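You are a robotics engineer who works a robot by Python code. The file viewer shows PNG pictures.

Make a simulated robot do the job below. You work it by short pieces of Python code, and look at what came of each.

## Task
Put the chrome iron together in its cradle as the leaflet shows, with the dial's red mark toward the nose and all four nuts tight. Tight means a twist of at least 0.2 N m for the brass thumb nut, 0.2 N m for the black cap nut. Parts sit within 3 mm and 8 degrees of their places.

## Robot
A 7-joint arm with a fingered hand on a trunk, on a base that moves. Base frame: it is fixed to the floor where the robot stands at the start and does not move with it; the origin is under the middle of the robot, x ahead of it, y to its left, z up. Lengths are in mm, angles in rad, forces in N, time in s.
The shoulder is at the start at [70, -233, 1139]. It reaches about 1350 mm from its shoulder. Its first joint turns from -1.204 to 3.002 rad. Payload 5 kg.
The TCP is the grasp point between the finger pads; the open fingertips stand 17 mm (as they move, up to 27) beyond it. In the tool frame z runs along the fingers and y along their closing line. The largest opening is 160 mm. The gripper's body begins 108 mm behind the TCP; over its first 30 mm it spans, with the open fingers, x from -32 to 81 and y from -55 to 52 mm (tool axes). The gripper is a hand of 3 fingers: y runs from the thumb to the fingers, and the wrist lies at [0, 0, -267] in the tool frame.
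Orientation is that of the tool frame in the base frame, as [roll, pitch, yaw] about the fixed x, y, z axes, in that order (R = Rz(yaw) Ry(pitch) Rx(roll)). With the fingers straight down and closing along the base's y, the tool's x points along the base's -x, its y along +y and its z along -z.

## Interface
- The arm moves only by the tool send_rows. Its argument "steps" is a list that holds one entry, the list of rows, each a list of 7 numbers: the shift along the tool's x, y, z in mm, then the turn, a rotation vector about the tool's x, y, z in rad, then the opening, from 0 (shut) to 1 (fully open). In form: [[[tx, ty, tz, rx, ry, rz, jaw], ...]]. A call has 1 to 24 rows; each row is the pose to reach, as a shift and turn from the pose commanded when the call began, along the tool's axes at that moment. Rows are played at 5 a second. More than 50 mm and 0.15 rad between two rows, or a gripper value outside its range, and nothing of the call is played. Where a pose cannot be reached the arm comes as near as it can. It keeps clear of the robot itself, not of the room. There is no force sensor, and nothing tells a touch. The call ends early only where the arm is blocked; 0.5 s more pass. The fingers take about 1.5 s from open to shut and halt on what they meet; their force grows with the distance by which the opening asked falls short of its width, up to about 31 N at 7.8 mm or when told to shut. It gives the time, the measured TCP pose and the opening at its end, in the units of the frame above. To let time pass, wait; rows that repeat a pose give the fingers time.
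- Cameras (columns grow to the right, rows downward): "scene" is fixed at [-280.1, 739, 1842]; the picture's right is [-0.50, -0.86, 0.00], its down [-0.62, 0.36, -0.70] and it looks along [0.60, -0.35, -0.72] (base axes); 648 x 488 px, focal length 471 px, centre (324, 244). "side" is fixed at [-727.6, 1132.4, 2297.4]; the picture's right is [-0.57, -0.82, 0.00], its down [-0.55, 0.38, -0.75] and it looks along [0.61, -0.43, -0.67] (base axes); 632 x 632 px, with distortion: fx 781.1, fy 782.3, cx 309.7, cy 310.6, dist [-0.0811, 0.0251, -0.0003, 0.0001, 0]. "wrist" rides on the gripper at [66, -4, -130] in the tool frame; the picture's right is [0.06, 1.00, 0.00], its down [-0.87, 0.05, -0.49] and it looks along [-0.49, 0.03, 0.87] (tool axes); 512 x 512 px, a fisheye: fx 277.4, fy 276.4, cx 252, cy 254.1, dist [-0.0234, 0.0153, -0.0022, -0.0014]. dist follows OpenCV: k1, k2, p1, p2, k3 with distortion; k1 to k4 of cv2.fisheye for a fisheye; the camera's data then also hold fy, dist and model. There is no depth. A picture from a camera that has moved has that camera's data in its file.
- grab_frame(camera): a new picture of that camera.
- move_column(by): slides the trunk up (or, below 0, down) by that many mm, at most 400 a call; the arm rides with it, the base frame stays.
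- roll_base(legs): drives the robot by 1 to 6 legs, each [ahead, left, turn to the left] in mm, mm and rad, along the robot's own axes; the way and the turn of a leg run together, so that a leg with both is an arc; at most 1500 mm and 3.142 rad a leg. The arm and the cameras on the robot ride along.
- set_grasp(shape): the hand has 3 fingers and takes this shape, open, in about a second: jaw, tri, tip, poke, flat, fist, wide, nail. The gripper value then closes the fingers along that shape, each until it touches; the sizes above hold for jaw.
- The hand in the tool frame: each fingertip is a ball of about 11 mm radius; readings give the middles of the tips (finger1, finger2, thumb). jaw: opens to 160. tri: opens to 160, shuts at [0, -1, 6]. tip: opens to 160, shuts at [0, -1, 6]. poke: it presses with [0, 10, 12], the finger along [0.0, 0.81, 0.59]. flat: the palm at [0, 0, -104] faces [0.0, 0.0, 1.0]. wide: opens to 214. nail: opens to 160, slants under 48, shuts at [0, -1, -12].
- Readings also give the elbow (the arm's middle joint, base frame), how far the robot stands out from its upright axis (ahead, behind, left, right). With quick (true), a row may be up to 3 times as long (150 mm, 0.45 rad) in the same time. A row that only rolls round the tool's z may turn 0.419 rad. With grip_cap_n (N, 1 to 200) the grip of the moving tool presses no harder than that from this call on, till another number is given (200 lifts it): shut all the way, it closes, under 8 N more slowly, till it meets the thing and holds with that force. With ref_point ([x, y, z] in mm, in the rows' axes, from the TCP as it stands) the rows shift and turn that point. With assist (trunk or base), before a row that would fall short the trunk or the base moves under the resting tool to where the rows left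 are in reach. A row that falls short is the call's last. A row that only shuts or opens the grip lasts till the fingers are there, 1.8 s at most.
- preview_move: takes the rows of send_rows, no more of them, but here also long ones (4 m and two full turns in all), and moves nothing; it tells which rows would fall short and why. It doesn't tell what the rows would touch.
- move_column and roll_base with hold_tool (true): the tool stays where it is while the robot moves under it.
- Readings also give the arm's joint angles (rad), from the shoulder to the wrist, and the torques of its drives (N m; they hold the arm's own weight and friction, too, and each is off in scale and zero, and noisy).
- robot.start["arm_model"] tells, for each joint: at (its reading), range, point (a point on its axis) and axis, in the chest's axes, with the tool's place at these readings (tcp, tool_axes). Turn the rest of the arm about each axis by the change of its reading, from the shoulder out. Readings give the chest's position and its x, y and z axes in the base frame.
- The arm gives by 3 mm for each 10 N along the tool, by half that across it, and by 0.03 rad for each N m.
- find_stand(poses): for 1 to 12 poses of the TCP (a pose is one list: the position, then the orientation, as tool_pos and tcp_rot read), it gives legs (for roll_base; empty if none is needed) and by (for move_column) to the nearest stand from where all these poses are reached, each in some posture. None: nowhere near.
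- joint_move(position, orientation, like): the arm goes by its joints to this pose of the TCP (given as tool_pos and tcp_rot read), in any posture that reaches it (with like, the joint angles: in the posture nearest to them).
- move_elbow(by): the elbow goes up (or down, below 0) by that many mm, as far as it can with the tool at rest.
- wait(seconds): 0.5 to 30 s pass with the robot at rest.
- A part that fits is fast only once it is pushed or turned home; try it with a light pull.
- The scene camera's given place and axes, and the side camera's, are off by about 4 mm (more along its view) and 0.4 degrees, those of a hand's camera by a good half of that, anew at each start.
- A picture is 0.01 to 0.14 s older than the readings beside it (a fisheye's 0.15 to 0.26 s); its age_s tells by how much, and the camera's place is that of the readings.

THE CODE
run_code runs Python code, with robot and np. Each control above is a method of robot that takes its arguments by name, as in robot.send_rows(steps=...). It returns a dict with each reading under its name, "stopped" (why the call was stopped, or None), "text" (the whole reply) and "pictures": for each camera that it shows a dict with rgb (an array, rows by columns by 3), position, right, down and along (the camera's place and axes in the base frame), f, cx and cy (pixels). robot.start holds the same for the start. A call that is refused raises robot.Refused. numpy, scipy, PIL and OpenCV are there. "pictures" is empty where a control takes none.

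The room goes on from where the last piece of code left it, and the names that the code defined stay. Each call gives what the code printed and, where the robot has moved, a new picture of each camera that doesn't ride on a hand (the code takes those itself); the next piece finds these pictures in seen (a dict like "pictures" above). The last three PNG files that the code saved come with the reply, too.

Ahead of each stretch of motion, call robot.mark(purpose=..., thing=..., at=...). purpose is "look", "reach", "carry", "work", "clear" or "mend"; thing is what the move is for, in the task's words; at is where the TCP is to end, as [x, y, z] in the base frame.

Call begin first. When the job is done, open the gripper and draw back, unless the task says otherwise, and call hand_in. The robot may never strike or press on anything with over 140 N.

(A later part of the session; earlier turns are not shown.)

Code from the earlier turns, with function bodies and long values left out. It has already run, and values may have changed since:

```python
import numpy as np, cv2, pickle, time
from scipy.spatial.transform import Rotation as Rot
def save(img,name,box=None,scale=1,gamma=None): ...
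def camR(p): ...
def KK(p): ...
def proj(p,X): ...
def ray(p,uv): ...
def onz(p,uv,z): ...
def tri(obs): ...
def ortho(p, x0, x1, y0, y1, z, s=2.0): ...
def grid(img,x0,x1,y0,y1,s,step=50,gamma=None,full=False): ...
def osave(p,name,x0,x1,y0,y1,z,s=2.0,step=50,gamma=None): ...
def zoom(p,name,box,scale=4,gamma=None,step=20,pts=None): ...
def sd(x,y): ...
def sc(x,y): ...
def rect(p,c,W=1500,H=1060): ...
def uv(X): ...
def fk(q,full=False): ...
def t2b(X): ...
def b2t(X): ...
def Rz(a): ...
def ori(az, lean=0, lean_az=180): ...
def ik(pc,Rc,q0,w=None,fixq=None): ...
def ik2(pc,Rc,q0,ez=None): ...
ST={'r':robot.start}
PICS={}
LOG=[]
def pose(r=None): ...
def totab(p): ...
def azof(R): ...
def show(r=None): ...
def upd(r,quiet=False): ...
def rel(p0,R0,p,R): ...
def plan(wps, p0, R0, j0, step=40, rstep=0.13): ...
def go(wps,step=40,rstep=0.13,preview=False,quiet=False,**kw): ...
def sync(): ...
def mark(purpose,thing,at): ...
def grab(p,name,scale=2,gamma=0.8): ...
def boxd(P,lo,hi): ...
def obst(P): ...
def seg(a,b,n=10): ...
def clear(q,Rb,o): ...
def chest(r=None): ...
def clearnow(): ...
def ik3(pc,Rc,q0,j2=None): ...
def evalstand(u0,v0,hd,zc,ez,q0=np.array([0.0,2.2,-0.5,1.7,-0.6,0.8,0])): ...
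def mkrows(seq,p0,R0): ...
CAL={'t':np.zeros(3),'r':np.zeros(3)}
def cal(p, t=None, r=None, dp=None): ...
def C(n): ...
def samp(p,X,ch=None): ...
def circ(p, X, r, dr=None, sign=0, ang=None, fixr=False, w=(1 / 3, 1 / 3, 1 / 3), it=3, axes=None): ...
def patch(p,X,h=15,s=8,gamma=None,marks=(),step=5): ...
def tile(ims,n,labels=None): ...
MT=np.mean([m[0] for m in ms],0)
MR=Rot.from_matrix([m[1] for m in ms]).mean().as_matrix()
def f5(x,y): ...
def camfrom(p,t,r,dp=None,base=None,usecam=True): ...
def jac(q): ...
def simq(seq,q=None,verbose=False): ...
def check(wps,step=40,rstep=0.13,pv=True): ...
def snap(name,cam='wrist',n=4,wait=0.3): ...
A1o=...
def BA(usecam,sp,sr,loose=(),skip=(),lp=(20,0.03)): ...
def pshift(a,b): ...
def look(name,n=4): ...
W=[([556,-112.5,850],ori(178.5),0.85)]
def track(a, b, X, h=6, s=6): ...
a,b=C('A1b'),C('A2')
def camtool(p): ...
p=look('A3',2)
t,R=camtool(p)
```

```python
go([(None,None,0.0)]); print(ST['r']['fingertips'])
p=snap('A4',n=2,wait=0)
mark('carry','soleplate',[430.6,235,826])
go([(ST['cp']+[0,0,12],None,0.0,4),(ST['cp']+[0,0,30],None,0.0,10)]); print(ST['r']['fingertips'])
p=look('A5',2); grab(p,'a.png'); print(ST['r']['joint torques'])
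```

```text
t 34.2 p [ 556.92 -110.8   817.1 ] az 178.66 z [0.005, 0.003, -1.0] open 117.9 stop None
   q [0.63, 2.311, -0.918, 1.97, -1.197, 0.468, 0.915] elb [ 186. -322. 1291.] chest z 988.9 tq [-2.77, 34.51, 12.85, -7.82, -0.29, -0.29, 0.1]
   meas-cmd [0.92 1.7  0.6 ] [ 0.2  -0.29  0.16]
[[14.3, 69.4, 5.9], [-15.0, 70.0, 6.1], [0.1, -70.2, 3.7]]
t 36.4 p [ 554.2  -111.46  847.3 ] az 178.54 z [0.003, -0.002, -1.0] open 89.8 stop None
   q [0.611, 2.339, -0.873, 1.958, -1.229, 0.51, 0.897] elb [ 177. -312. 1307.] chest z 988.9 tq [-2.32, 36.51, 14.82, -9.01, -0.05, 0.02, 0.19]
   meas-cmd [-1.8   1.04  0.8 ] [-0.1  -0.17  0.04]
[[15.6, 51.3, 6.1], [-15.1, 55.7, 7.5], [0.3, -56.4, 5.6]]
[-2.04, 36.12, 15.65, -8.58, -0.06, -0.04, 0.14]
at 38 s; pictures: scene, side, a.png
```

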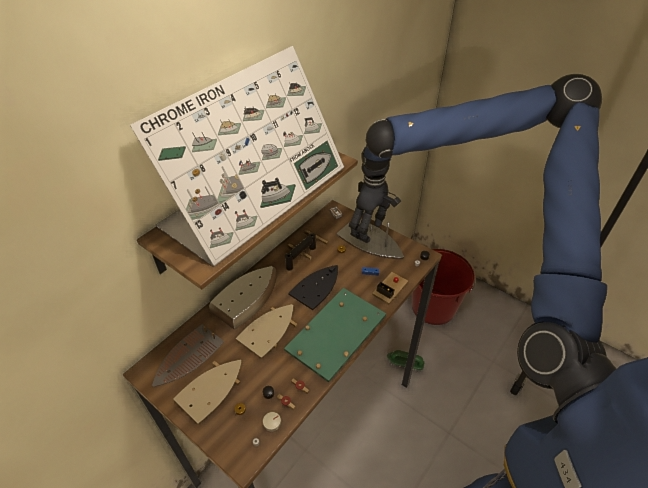

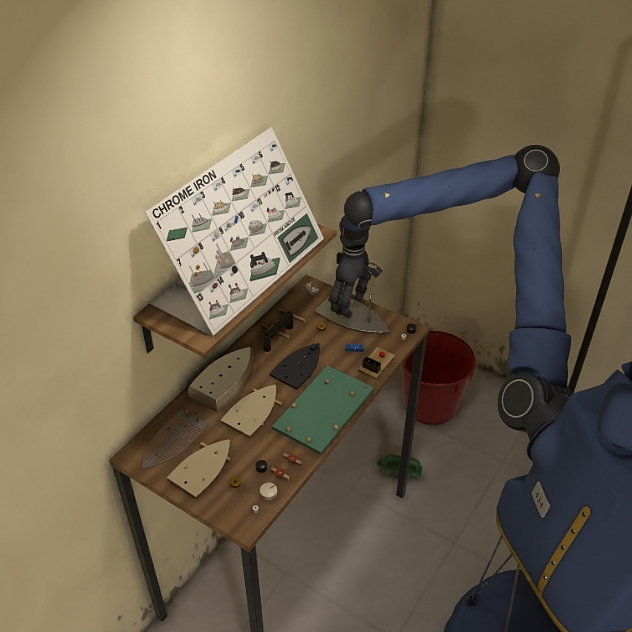

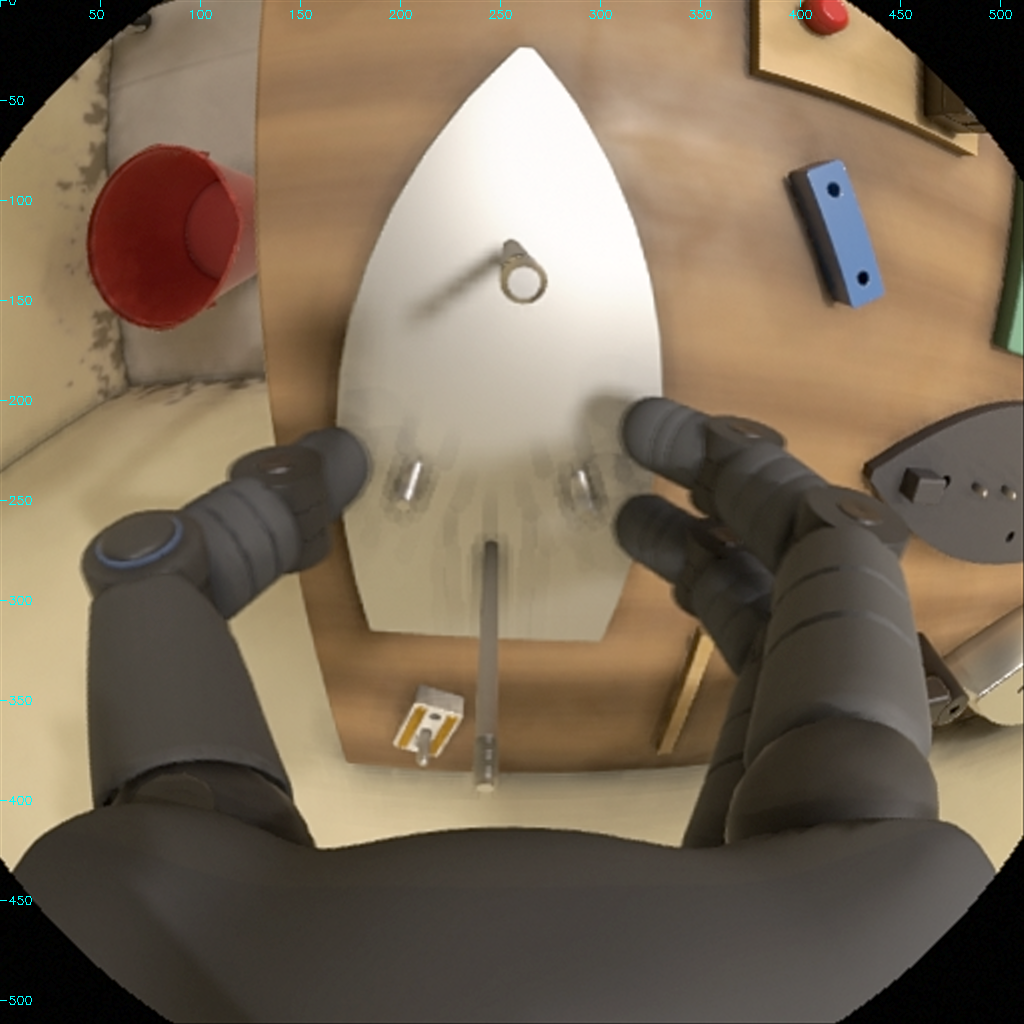

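```python
mark('mend','soleplate',[556,-112.5,818])
go([(None,None,0.78)]); print(ST['r']['fingertips'])
zoom(PICS['A4'],'a.png',(80,160,420,330),4,0.7)
for r in LOG[-8:]: print(r['clock'],r['opening'],r['fingertips'],r['joint torques'])
```

```text
t 39.0 p [ 554.29 -111.49  847.2 ] az 178.54 z [0.003, -0.002, -1.0] open 123.3 stop None
   q [0.611, 2.339, -0.873, 1.958, -1.229, 0.51, 0.897] elb [ 177. -312. 1307.] chest z 988.9 tq [-1.82, 35.79, 14.89, -8.72, -0.11, -0.09, 0.11]
   meas-cmd [-1.71  1.01  0.7 ] [-0.1  -0.17  0.04]
[[16.1, 73.0, 5.3], [-15.0, 72.4, 6.5], [-0.2, -74.5, 4.9]]
31.3 133.9 [[14.9, 77.5, 6.4], [-14.5, 77.5, 6.6], [-0.5, -79.4, 4.9]] [-2.76, 34.55, 14.35, -9.32, 0.08, 0.02, 0.17]
31.8 133.9 [[14.9, 77.5, 6.4], [-14.5, 77.5, 6.6], [-0.5, -79.4, 4.9]] [-1.27, 37.2, 15.23, -9.64, 0.0, -0.11, 0.08]
33.0 124.4 [[14.8, 74.7, 6.6], [-15.0, 73.2, 6.1], [-0.1, -74.9, 4.6]] [-2.72, 34.43, 14.1, -7.34, 0.34, 0.18, 0.11]
33.5 127.2 [[14.7, 75.1, 6.4], [-14.6, 75.3, 6.2], [0.8, -76.5, 5.0]] [-3.26, 33.58, 14.64, -7.52, 0.03, 0.08, 0.07]
34.2 117.9 [[14.3, 69.4, 5.9], [-15.0, 70.0, 6.1], [0.1, -70.2, 3.7]] [-2.77, 34.51, 12.85, -7.82, -0.29, -0.29, 0.1]
36.4 89.8 [[15.6, 51.3, 6.1], [-15.1, 55.7, 7.5], [0.3, -56.4, 5.6]] [-2.32, 36.51, 14.82, -9.01, -0.05, 0.02, 0.19]
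37.2 67.0 [[15.0, 41.3, 5.8], [-15.3, 44.0, 6.0], [-0.1, -47.0, 5.2]] [-2.04, 36.12, 15.65, -8.58, -0.06, -0.04, 0.14]
39.0 123.3 [[16.1, 73.0, 5.3], [-15.0, 72.4, 6.5], [-0.2, -74.5, 4.9]] [-1.82, 35.79, 14.89, -8.72, -0.11, -0.09, 0.11]
at 39 s; pictures: scene, side, a.png
```

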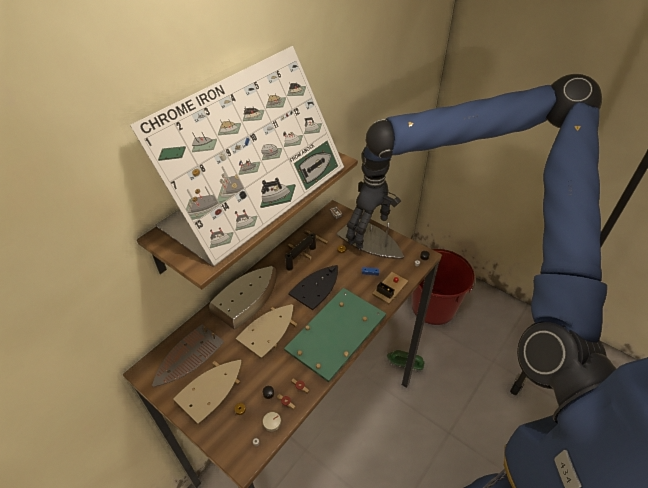

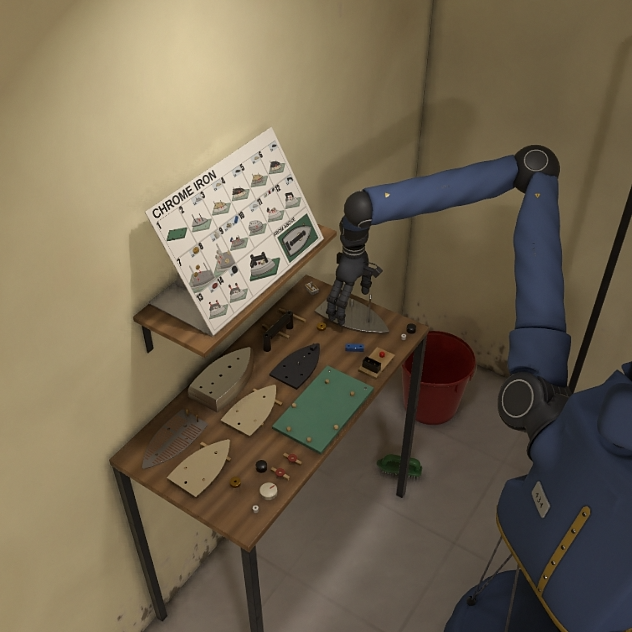

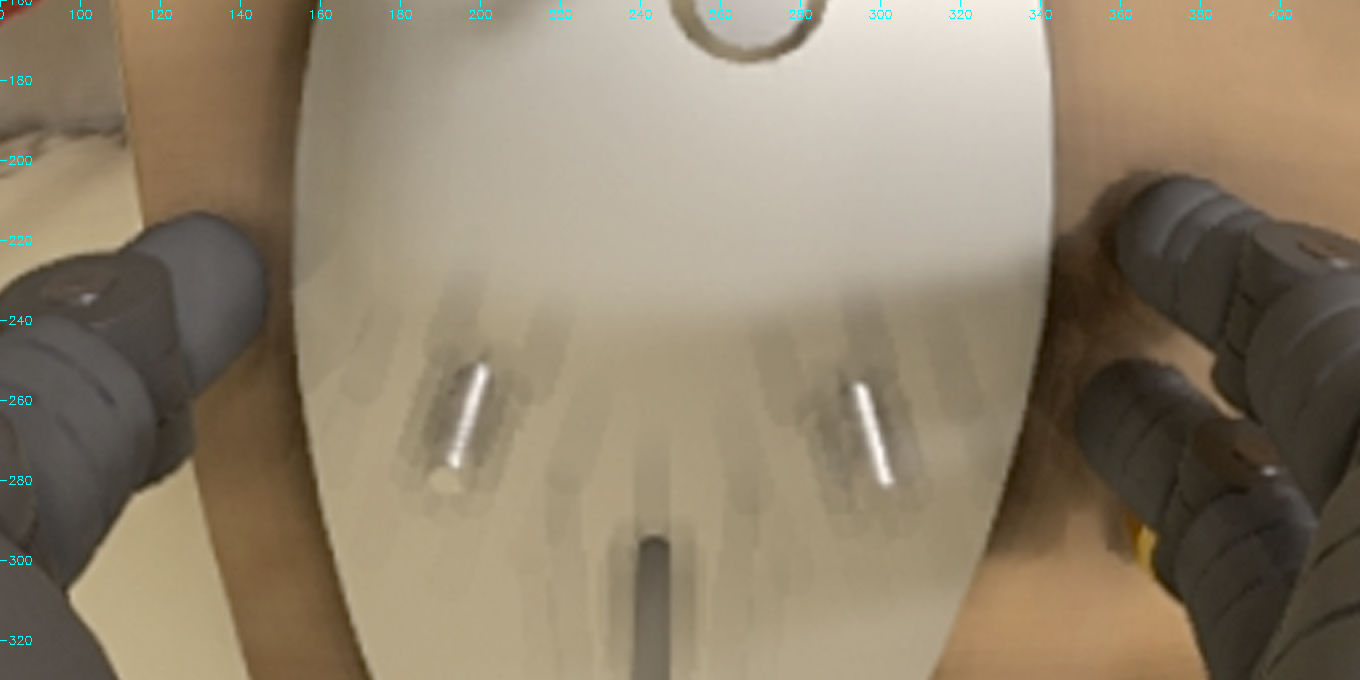

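```python
def shut(jaw=0.0,maxw=6,**kw):
    go([(None,None,jaw)],quiet=True,**kw); last=ST['r']['opening']; hist=[last]
    for i in range(maxw):
        upd(robot.wait(seconds=0.5),True); o=ST['r']['opening']; hist.append(o)
        if abs(o-last)<0.35: break
        last=o
    print('   shut',hist,ST['r']['fingertips'],'tq',ST['r']['joint torques'])
def rx(a,axis): return Rot.from_rotvec(np.radians(a)*np.array(axis,float)).as_matrix()
Rg=rx(0.5,[1,0,0])@ori(178.5)
go([([556,-112.7,824],Rg,0.74,12),([556,-112.7,816.7],None,0.74,4)]); print(ST['r']['fingertips'])
shut()
p=snap('A4',n=2,wait=0); zoom(p,'a.png',(80,160,420,330),4,0.7)
```

```text
t 40.1 p [ 555.15 -112.04  816.8 ] az 178.60 z [0.003, 0.007, -1.0] open 118.0 stop None
   q [0.635, 2.313, -0.922, 1.972, -1.197, 0.469, 0.911] elb [ 184. -324. 1290.] chest z 989.0 tq [-2.63, 35.4, 14.23, -8.44, 0.1, 0.1, 0.12]
   meas-cmd [-0.85  0.66  0.1 ] [-0.13 -0.18  0.1 ]
[[15.1, 69.5, 6.8], [-14.9, 70.2, 7.0], [-0.1, -70.3, 4.0]]
   shut [109.7, 104.7, 104.2, 103.1, 103.1] [[15.2, 60.8, 6.7], [-14.7, 63.1, 6.0], [0.1, -64.9, 5.3]] tq [-3.23, 35.15, 14.07, -8.1, -0.21, -0.08, 0.21]
at 43 s; pictures: scene, side, a.png
```

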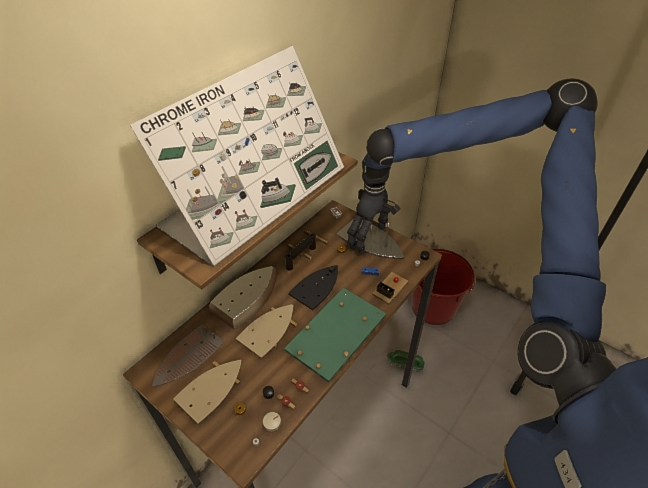

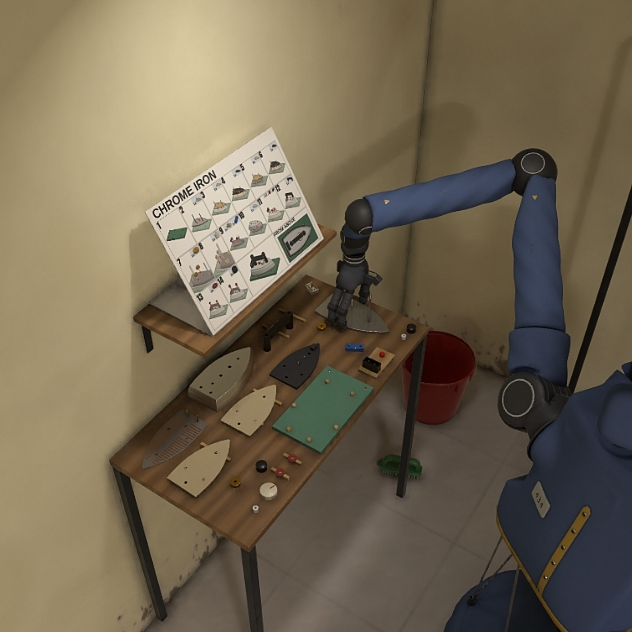

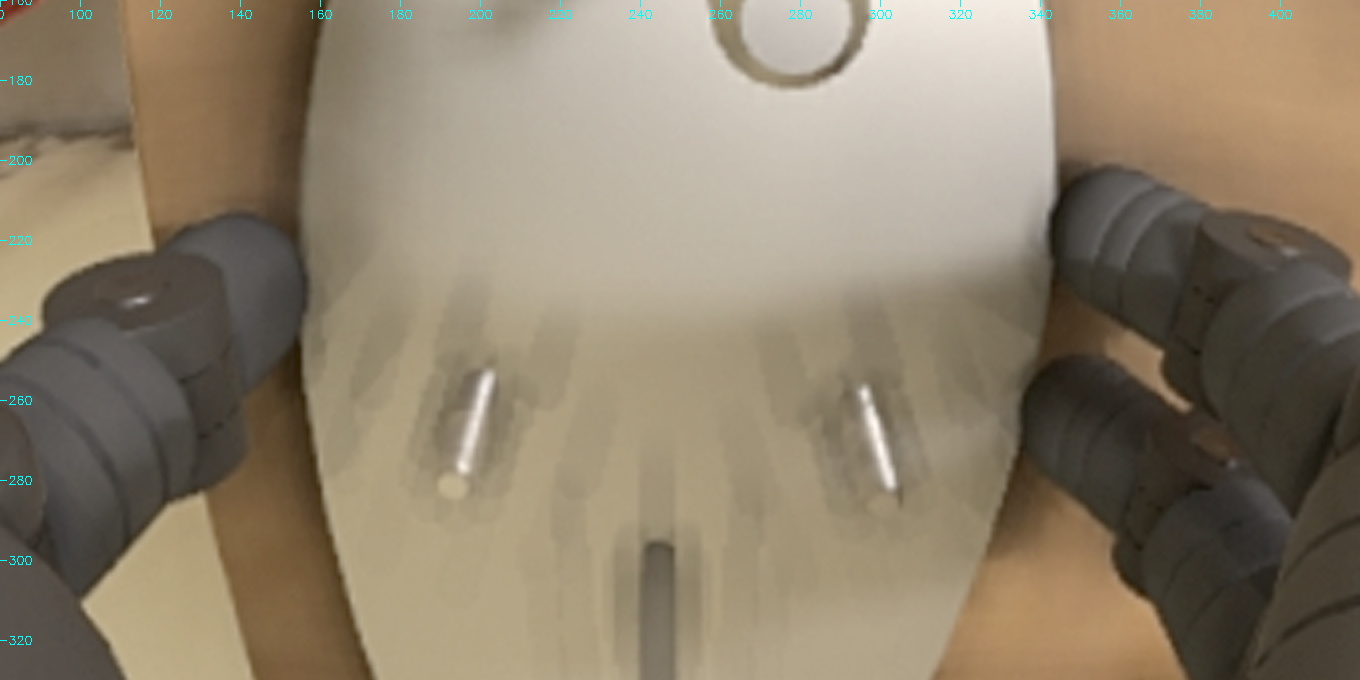

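```python
mark('carry','soleplate',[430.6,235,826])
go([(ST['cp']+[0,0,9],None,0.0,3)]); print(ST['r']['fingertips'])
p=look('A5',2); grab(p,'a.png'); print(ST['r']['opening'],ST['r']['joint torques'])
```

```text
t 43.9 p [ 556.83 -112.15  826.1 ] az 178.60 z [0.004, 0.01, -1.0] open 85.7 stop None
   q [0.632, 2.32, -0.911, 1.967, -1.203, 0.483, 0.906] elb [ 183. -322. 1294.] chest z 988.9 tq [-1.94, 35.59, 14.62, -8.52, -0.18, -0.14, 0.14]
   meas-cmd [0.83 0.55 0.4 ] [ 0.1  -0.24  0.1 ]
[[15.1, 51.7, 5.7], [-15.2, 54.2, 6.3], [-0.8, -54.7, 4.7]]
76.9 [-3.15, 34.27, 15.36, -8.44, 0.11, -0.01, 0.25]
at 44 s; pictures: scene, side, a.png
```

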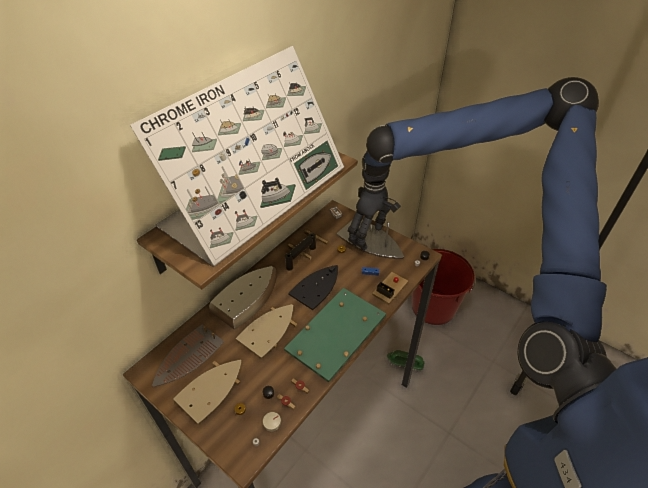

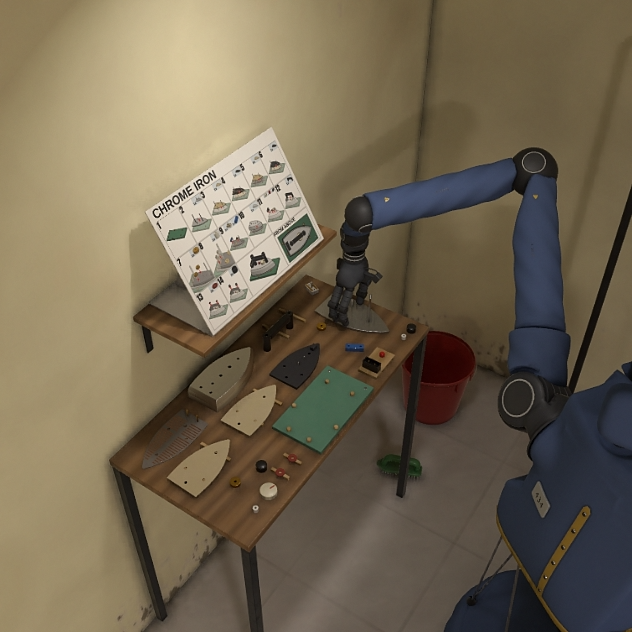

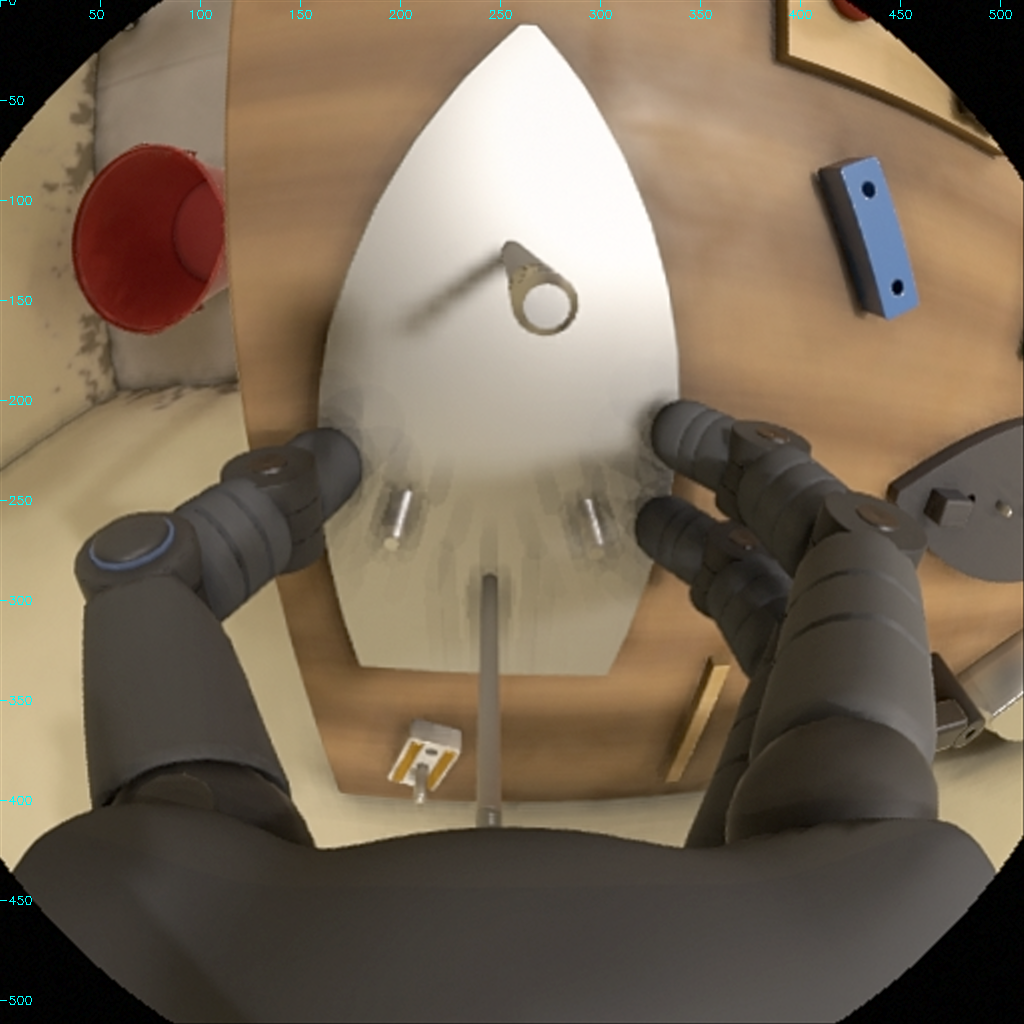

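```python
mark('mend','soleplate',[556,-112.7,850])
go([(None,None,0.8)]); print(ST['r']['fingertips'])
p=look('A6',2); grab(p,'a.png')
for r in LOG[-5:]: print(r['clock'],r['opening'],r['fingertips'],r['joint torques'])
osave(C('A6'),'b.png',400,760,-220,20,805,3.5,20,0.8)
```

```text
t 45.6 p [ 556.86 -112.06  825.9 ] az 178.60 z [0.002, 0.011, -1.0] open 127.7 stop None
   q [0.632, 2.32, -0.911, 1.967, -1.203, 0.483, 0.906] elb [ 183. -322. 1294.] chest z 988.9 tq [-2.13, 36.45, 15.04, -8.65, 0.02, -0.04, 0.17]
   meas-cmd [0.86 0.64 0.2 ] [ 0.1  -0.13  0.1 ]
[[14.4, 74.1, 6.4], [-14.7, 73.6, 6.6], [1.0, -76.0, 4.4]]
42.9 103.1 [[15.2, 60.8, 6.7], [-14.7, 63.1, 6.0], [0.1, -64.9, 5.3]] [-3.23, 35.15, 14.07, -8.1, -0.21, -0.08, 0.21]
43.9 85.7 [[15.1, 51.7, 5.7], [-15.2, 54.2, 6.3], [-0.8, -54.7, 4.7]] [-1.94, 35.59, 14.62, -8.52, -0.18, -0.14, 0.14]
44.5 76.9 [[15.1, 51.7, 5.7], [-15.2, 51.8, 6.2], [-0.4, -47.0, 4.8]] [-3.15, 34.27, 15.36, -8.44, 0.11, -0.01, 0.25]
45.6 127.7 [[14.4, 74.1, 6.4], [-14.7, 73.6, 6.6], [1.0, -76.0, 4.4]] [-2.13, 36.45, 15.04, -8.65, 0.02, -0.04, 0.17]
46.1 127.6 [[14.4, 74.1, 6.4], [-14.7, 73.6, 6.6], [1.0, -76.0, 4.4]] [-2.29, 36.34, 15.73, -9.02, 0.0, 0.03, 0.1]
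at 46 s; pictures: scene, side, a.png, b.png
```

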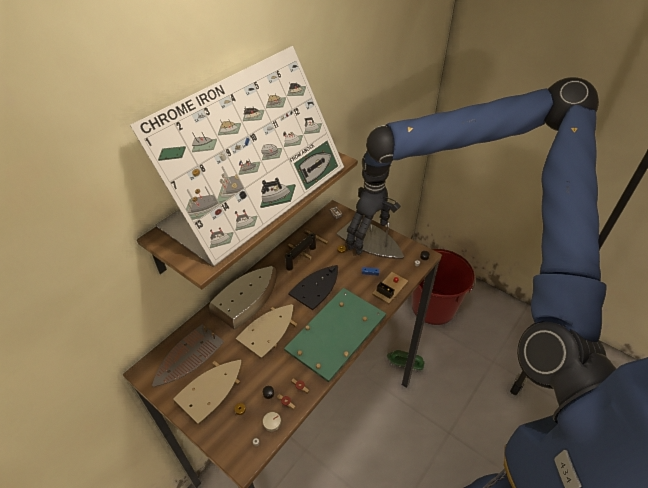

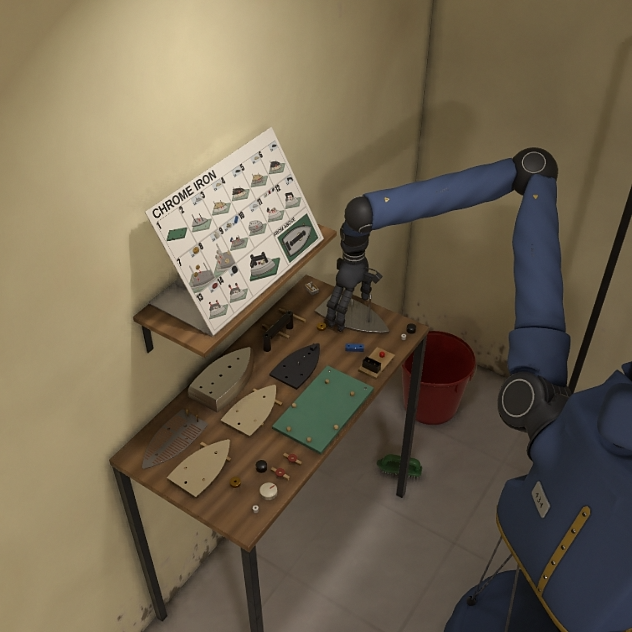

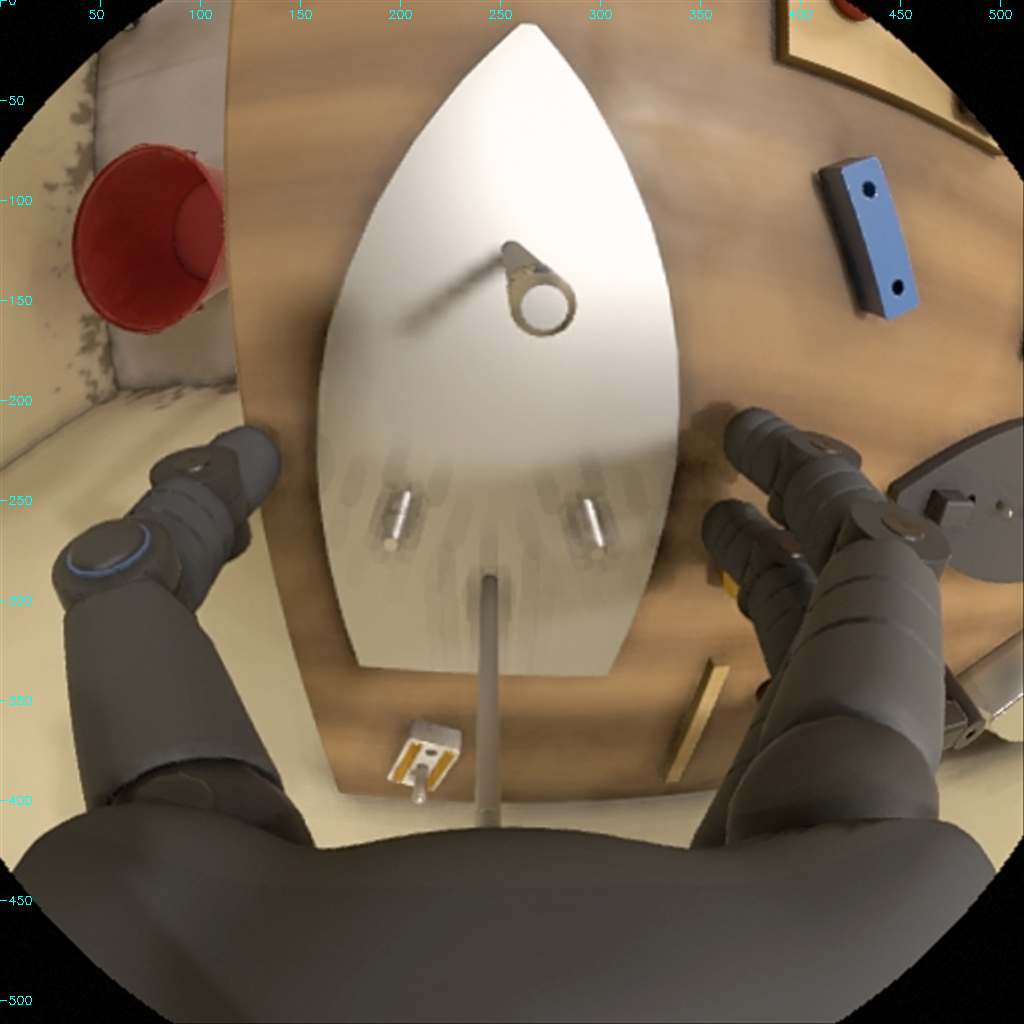

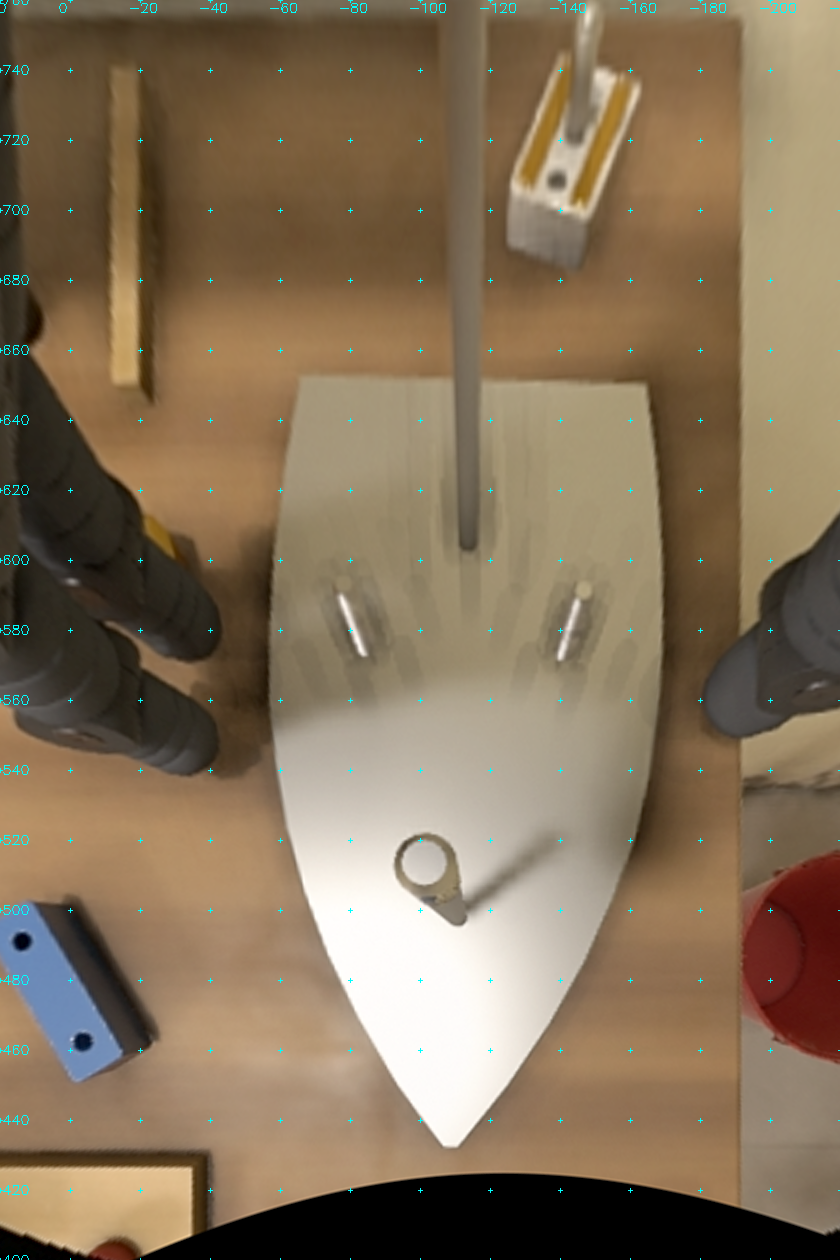

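```python
Fs=np.array([497.8,-110.0,907]); Rs=np.array([603.5,-113.5,907])
def pinchpose(A,B,z,fx,rr=14):
    # thumb on A, finger (x=fx) on B; A,B centres; rr = tip radius + rod radius
    A=np.array(A[:2],float); B=np.array(B[:2],float); L=np.linalg.norm(B-A)+2*rr; da=np.degrees(np.arctan2(*(B-A)[::-1]))
    az=da+90-np.degrees(np.arcsin(fx/L)); R=ori(az); m=np.r_[(A+B)/2,z]
    return m-R@np.array([fx/2,-0.6,0]),R,az%360
pg,Rg,az=pinchpose(Rs,Fs,880,-15); print(pg,az)
W=[([553,-115,870],ori(190),0.92),([551,-118,900],ori(235),0.92),(pg+[0,0,10],Rg,0.88)]
if check(W):
    mark('mend','soleplate',pg)
    go(W); clearnow(); p=look('A7',2); grab(p,'a.png'); print(ST['r']['fingertips'])
```

```text
[ 550.65 -119.27  880.  ] 274.542339862152
sim: end q [ 0.45  2.49 -0.89  1.95 -1.04  0.65 -0.77] elb [ 151. -264. 1380.] min clear {'wrist': 28, 'j5': 27, 'fore': 23, 'hand': 38, 'rack': 288} err 0.0
15 rows: every row is in reach
t 49.5 p [ 550.05 -119.39  890.2 ] az 274.63 z [-0.003, 0.002, -1.0] open 139.9 stop None
   q [0.538, 2.428, -0.852, 1.939, -1.176, 0.609, -0.805] elb [ 154. -291. 1352.] chest z 988.5 tq [-1.48, 36.34, 13.17, -10.2, -0.03, -0.23, 0.21]
   meas-cmd [-0.6  -0.12  0.2 ] [0.1  0.16 0.09]
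   clearance {'wrist': 34, 'j5': 61, 'fore': 57, 'hand': 43, 'rack': 298} wrist [ 549. -120. 1157.] j5 [ 508.  -84. 1234.]
[[14.9, 80.9, 6.2], [-15.0, 80.8, 5.2], [-0.6, -82.7, 5.0]]
at 50 s; pictures: scene, side, a.png
```

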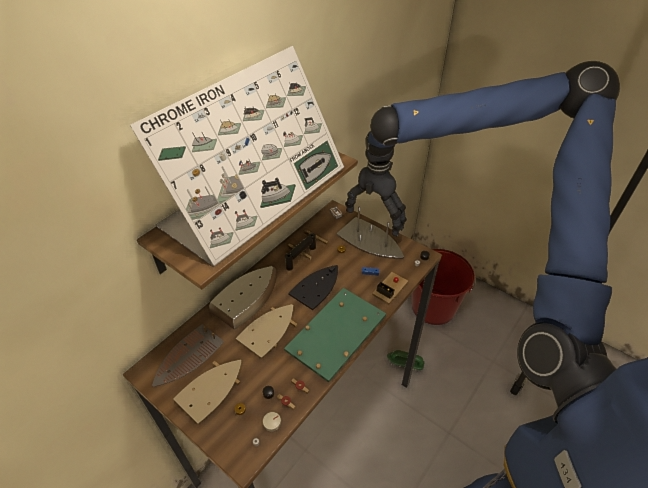

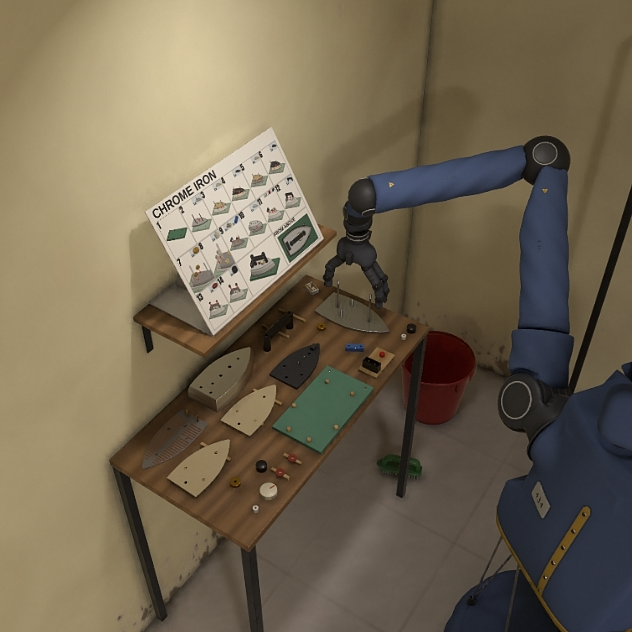

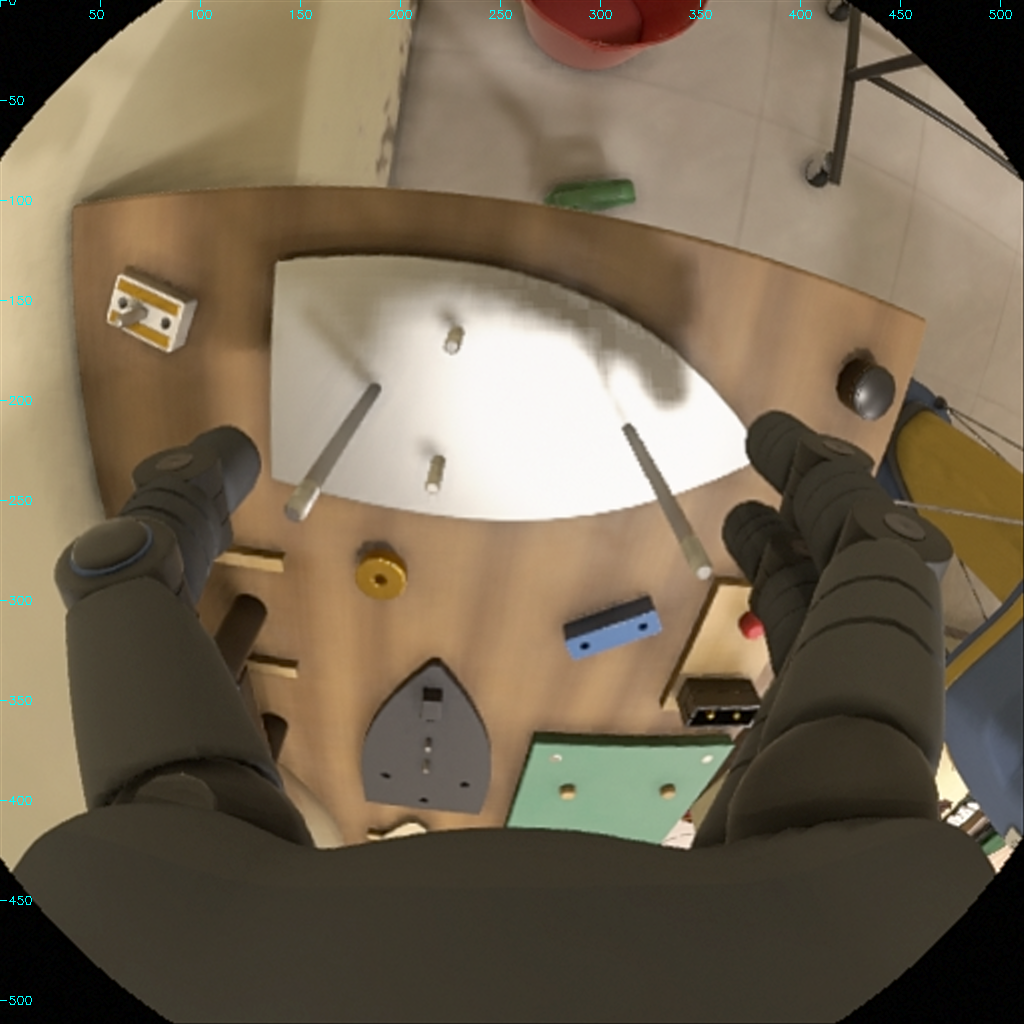

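```python
def toolcam(p):
    q={k:v for k,v in p.items() if k not in('tp','tR')}; R=MR@Rot.from_rotvec(CAL['r']).as_matrix()
    q['position']=MT+CAL['t']; q['right'],q['down'],q['along']=R.T; return q
def ballpts(q,c,r,n=48):
    d=np.array(c)-q['position']; L=np.linalg.norm(d); d=d/L; a=np.cross(d,[0,0,1.]); a/=np.linalg.norm(a); b=np.cross(d,a)
    t=np.linspace(0,2*np.pi,n,endpoint=False); rr=r*np.sqrt(1-(r/L)**2)
    return proj(q,np.array(c)-d*r*r/L+rr*(np.cos(t)[:,None]*a+np.sin(t)[:,None]*b))
q=toolcam(PICS['A7'])
tips=[[15,80.9,6],[-15,80.8,6],[0,-82.7,5]]
P_=np.vstack([ballpts(q,t,11,24) for t in tips])
zoom(q,'a.png',(80,180,200,280),9,0.6,10,P_); zoom(q,'b.png',(300,190,420,300),9,0.6,10,P_)
p=C('A7'); print(onz(p,[(147.5,257),(352,286)],907),onz(p,[(188,192.5),(313.5,212)],805))
```

```text
[[ 600.22 -112.83  907.  ]
 [ 493.58 -109.07  907.  ]] [[ 600.4  -114.59  805.  ]
 [ 494.87 -111.44  805.  ]]
at 50 s; pictures: a.png, b.png
```

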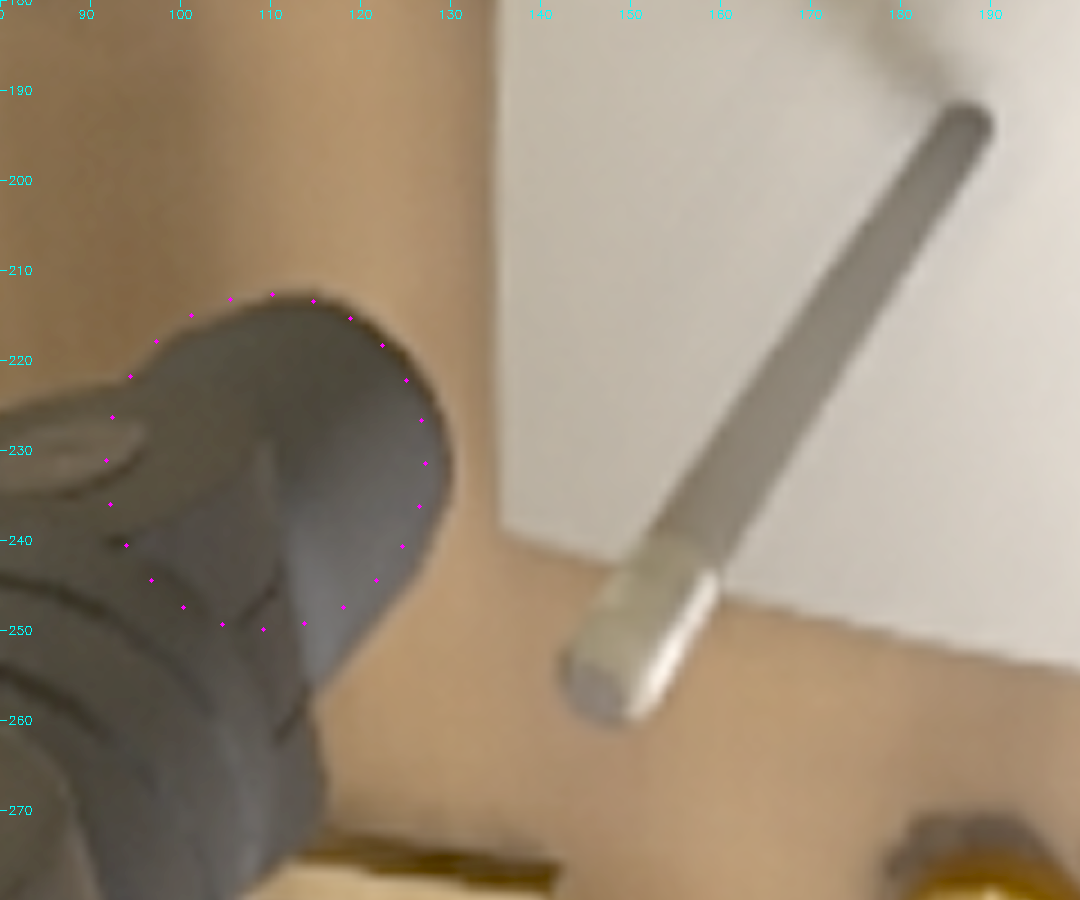

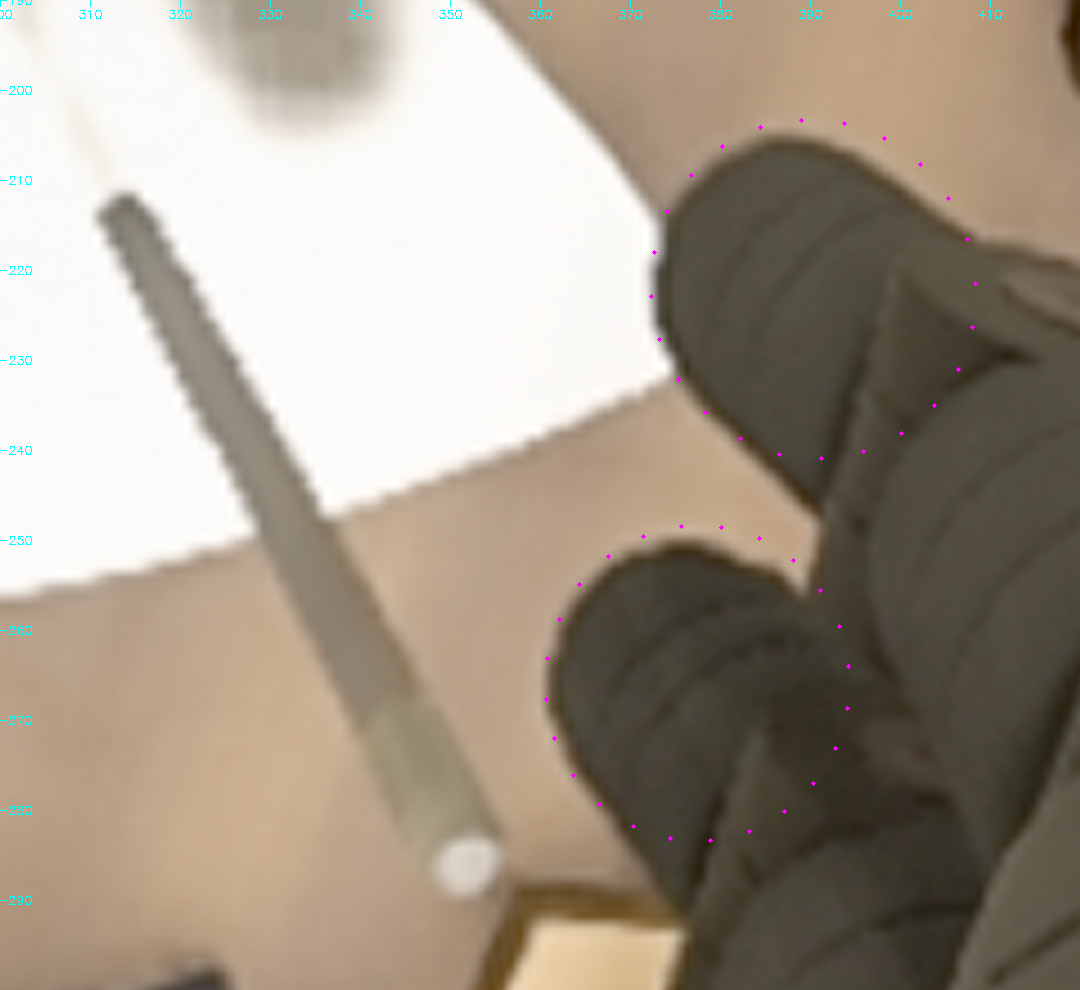

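```python
pg2=pg+[-1.7,-0.7,0]
go([(pg2,None,0.78,5)],quiet=True)
shut(); p=snap('A8',n=2,wait=0)
mark('carry','soleplate',[430.6,235,890])
go([(pg2+[0,0,10],None,0.0,3.5)]); p=look('A9',2); print(ST['r']['opening'],ST['r']['fingertips'],ST['r']['joint torques'])
save(np.hstack([PICS['A8']['rgb'],PICS['A9']['rgb']]),'a.png',scale=1.5,gamma=0.8)
```

```text
shut [103.0, 96.7, 91.6, 88.3, 84.4, 80.5, 76.6] [[14.9, 9.8, 6.0], [-15.2, 64.2, 5.7], [-0.5, -68.8, 5.1]] tq [-3.22, 36.68, 14.2, -10.6, 0.15, -0.14, 0.14]
t 56.6 p [ 547.88 -119.19  890.6 ] az 274.46 z [-0.002, -0.001, -1.0] open 69.7 stop None
   q [0.543, 2.433, -0.852, 1.946, -1.176, 0.609, -0.798] elb [ 152. -293. 1351.] chest z 988.4 tq [-2.38, 38.25, 15.35, -11.95, 0.02, -0.13, 0.18]
   meas-cmd [-1.07  0.78  0.6 ] [-0.06  0.09 -0.09]
69.7 [[15.7, -12.6, -3.2], [-15.5, 69.2, 5.9], [0.8, -56.1, 5.1]] [-2.02, 38.29, 15.48, -11.3, -0.07, -0.1, 0.21]
at 57 s; pictures: scene, side, a.png
```

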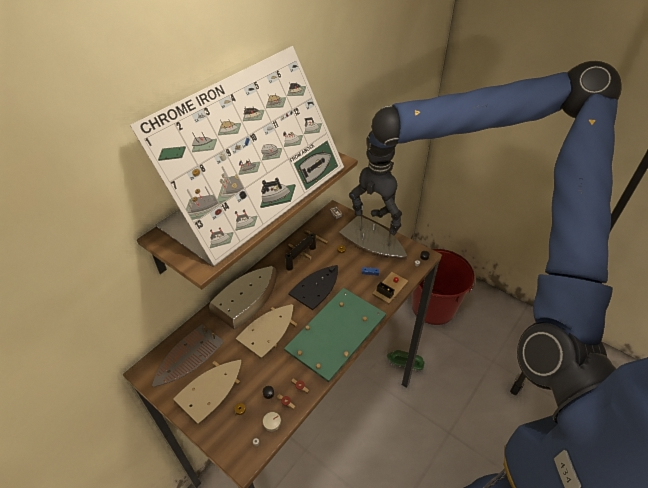

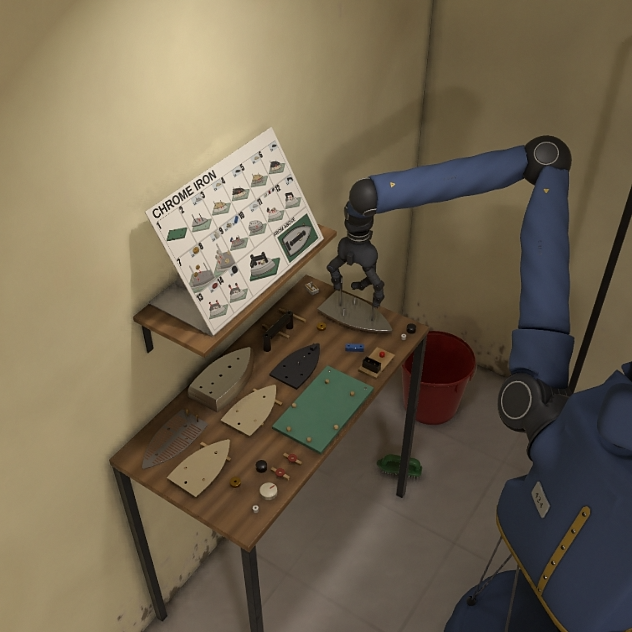

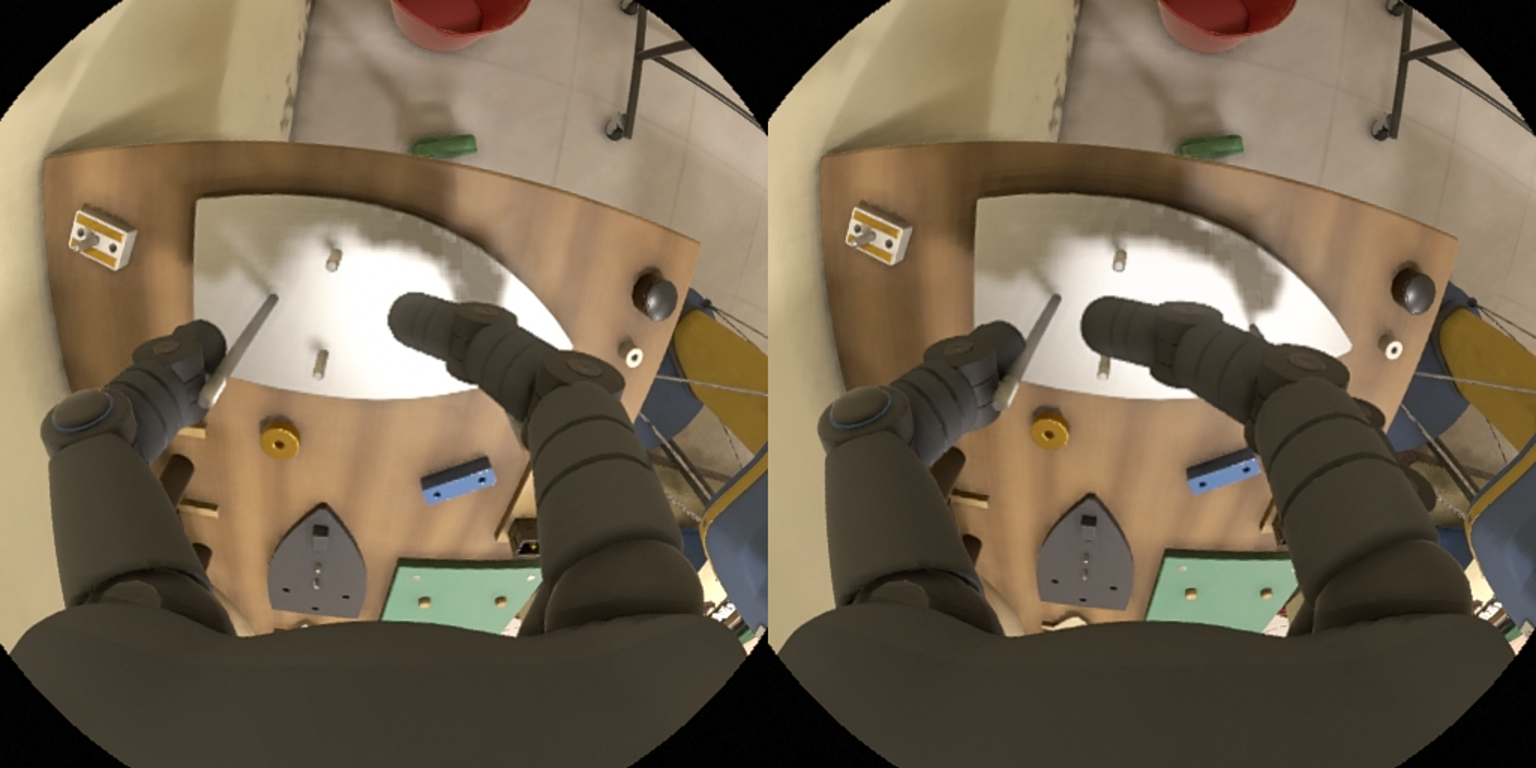

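```python
p=look('A10',2); print(ST['r']['opening'],ST['r']['fingertips'],ST['r']['joint torques'])
q=toolcam(p); P_=np.vstack([ballpts(q,t,11,24) for t in ST['r']['fingertips']])
zoom(q,'a.png',(60,100,460,330),3.3,0.7,20,P_)
zoom(seen['scene'],'b.png',(320,150,430,280),8,0.7)
```

```text
69.7 [[15.7, -12.6, -3.2], [-15.5, 69.2, 5.9], [0.8, -56.1, 5.1]] [-2.09, 38.3, 16.25, -11.36, -0.04, -0.07, 0.12]
at 58 s; pictures: scene, side, a.png, b.png
```

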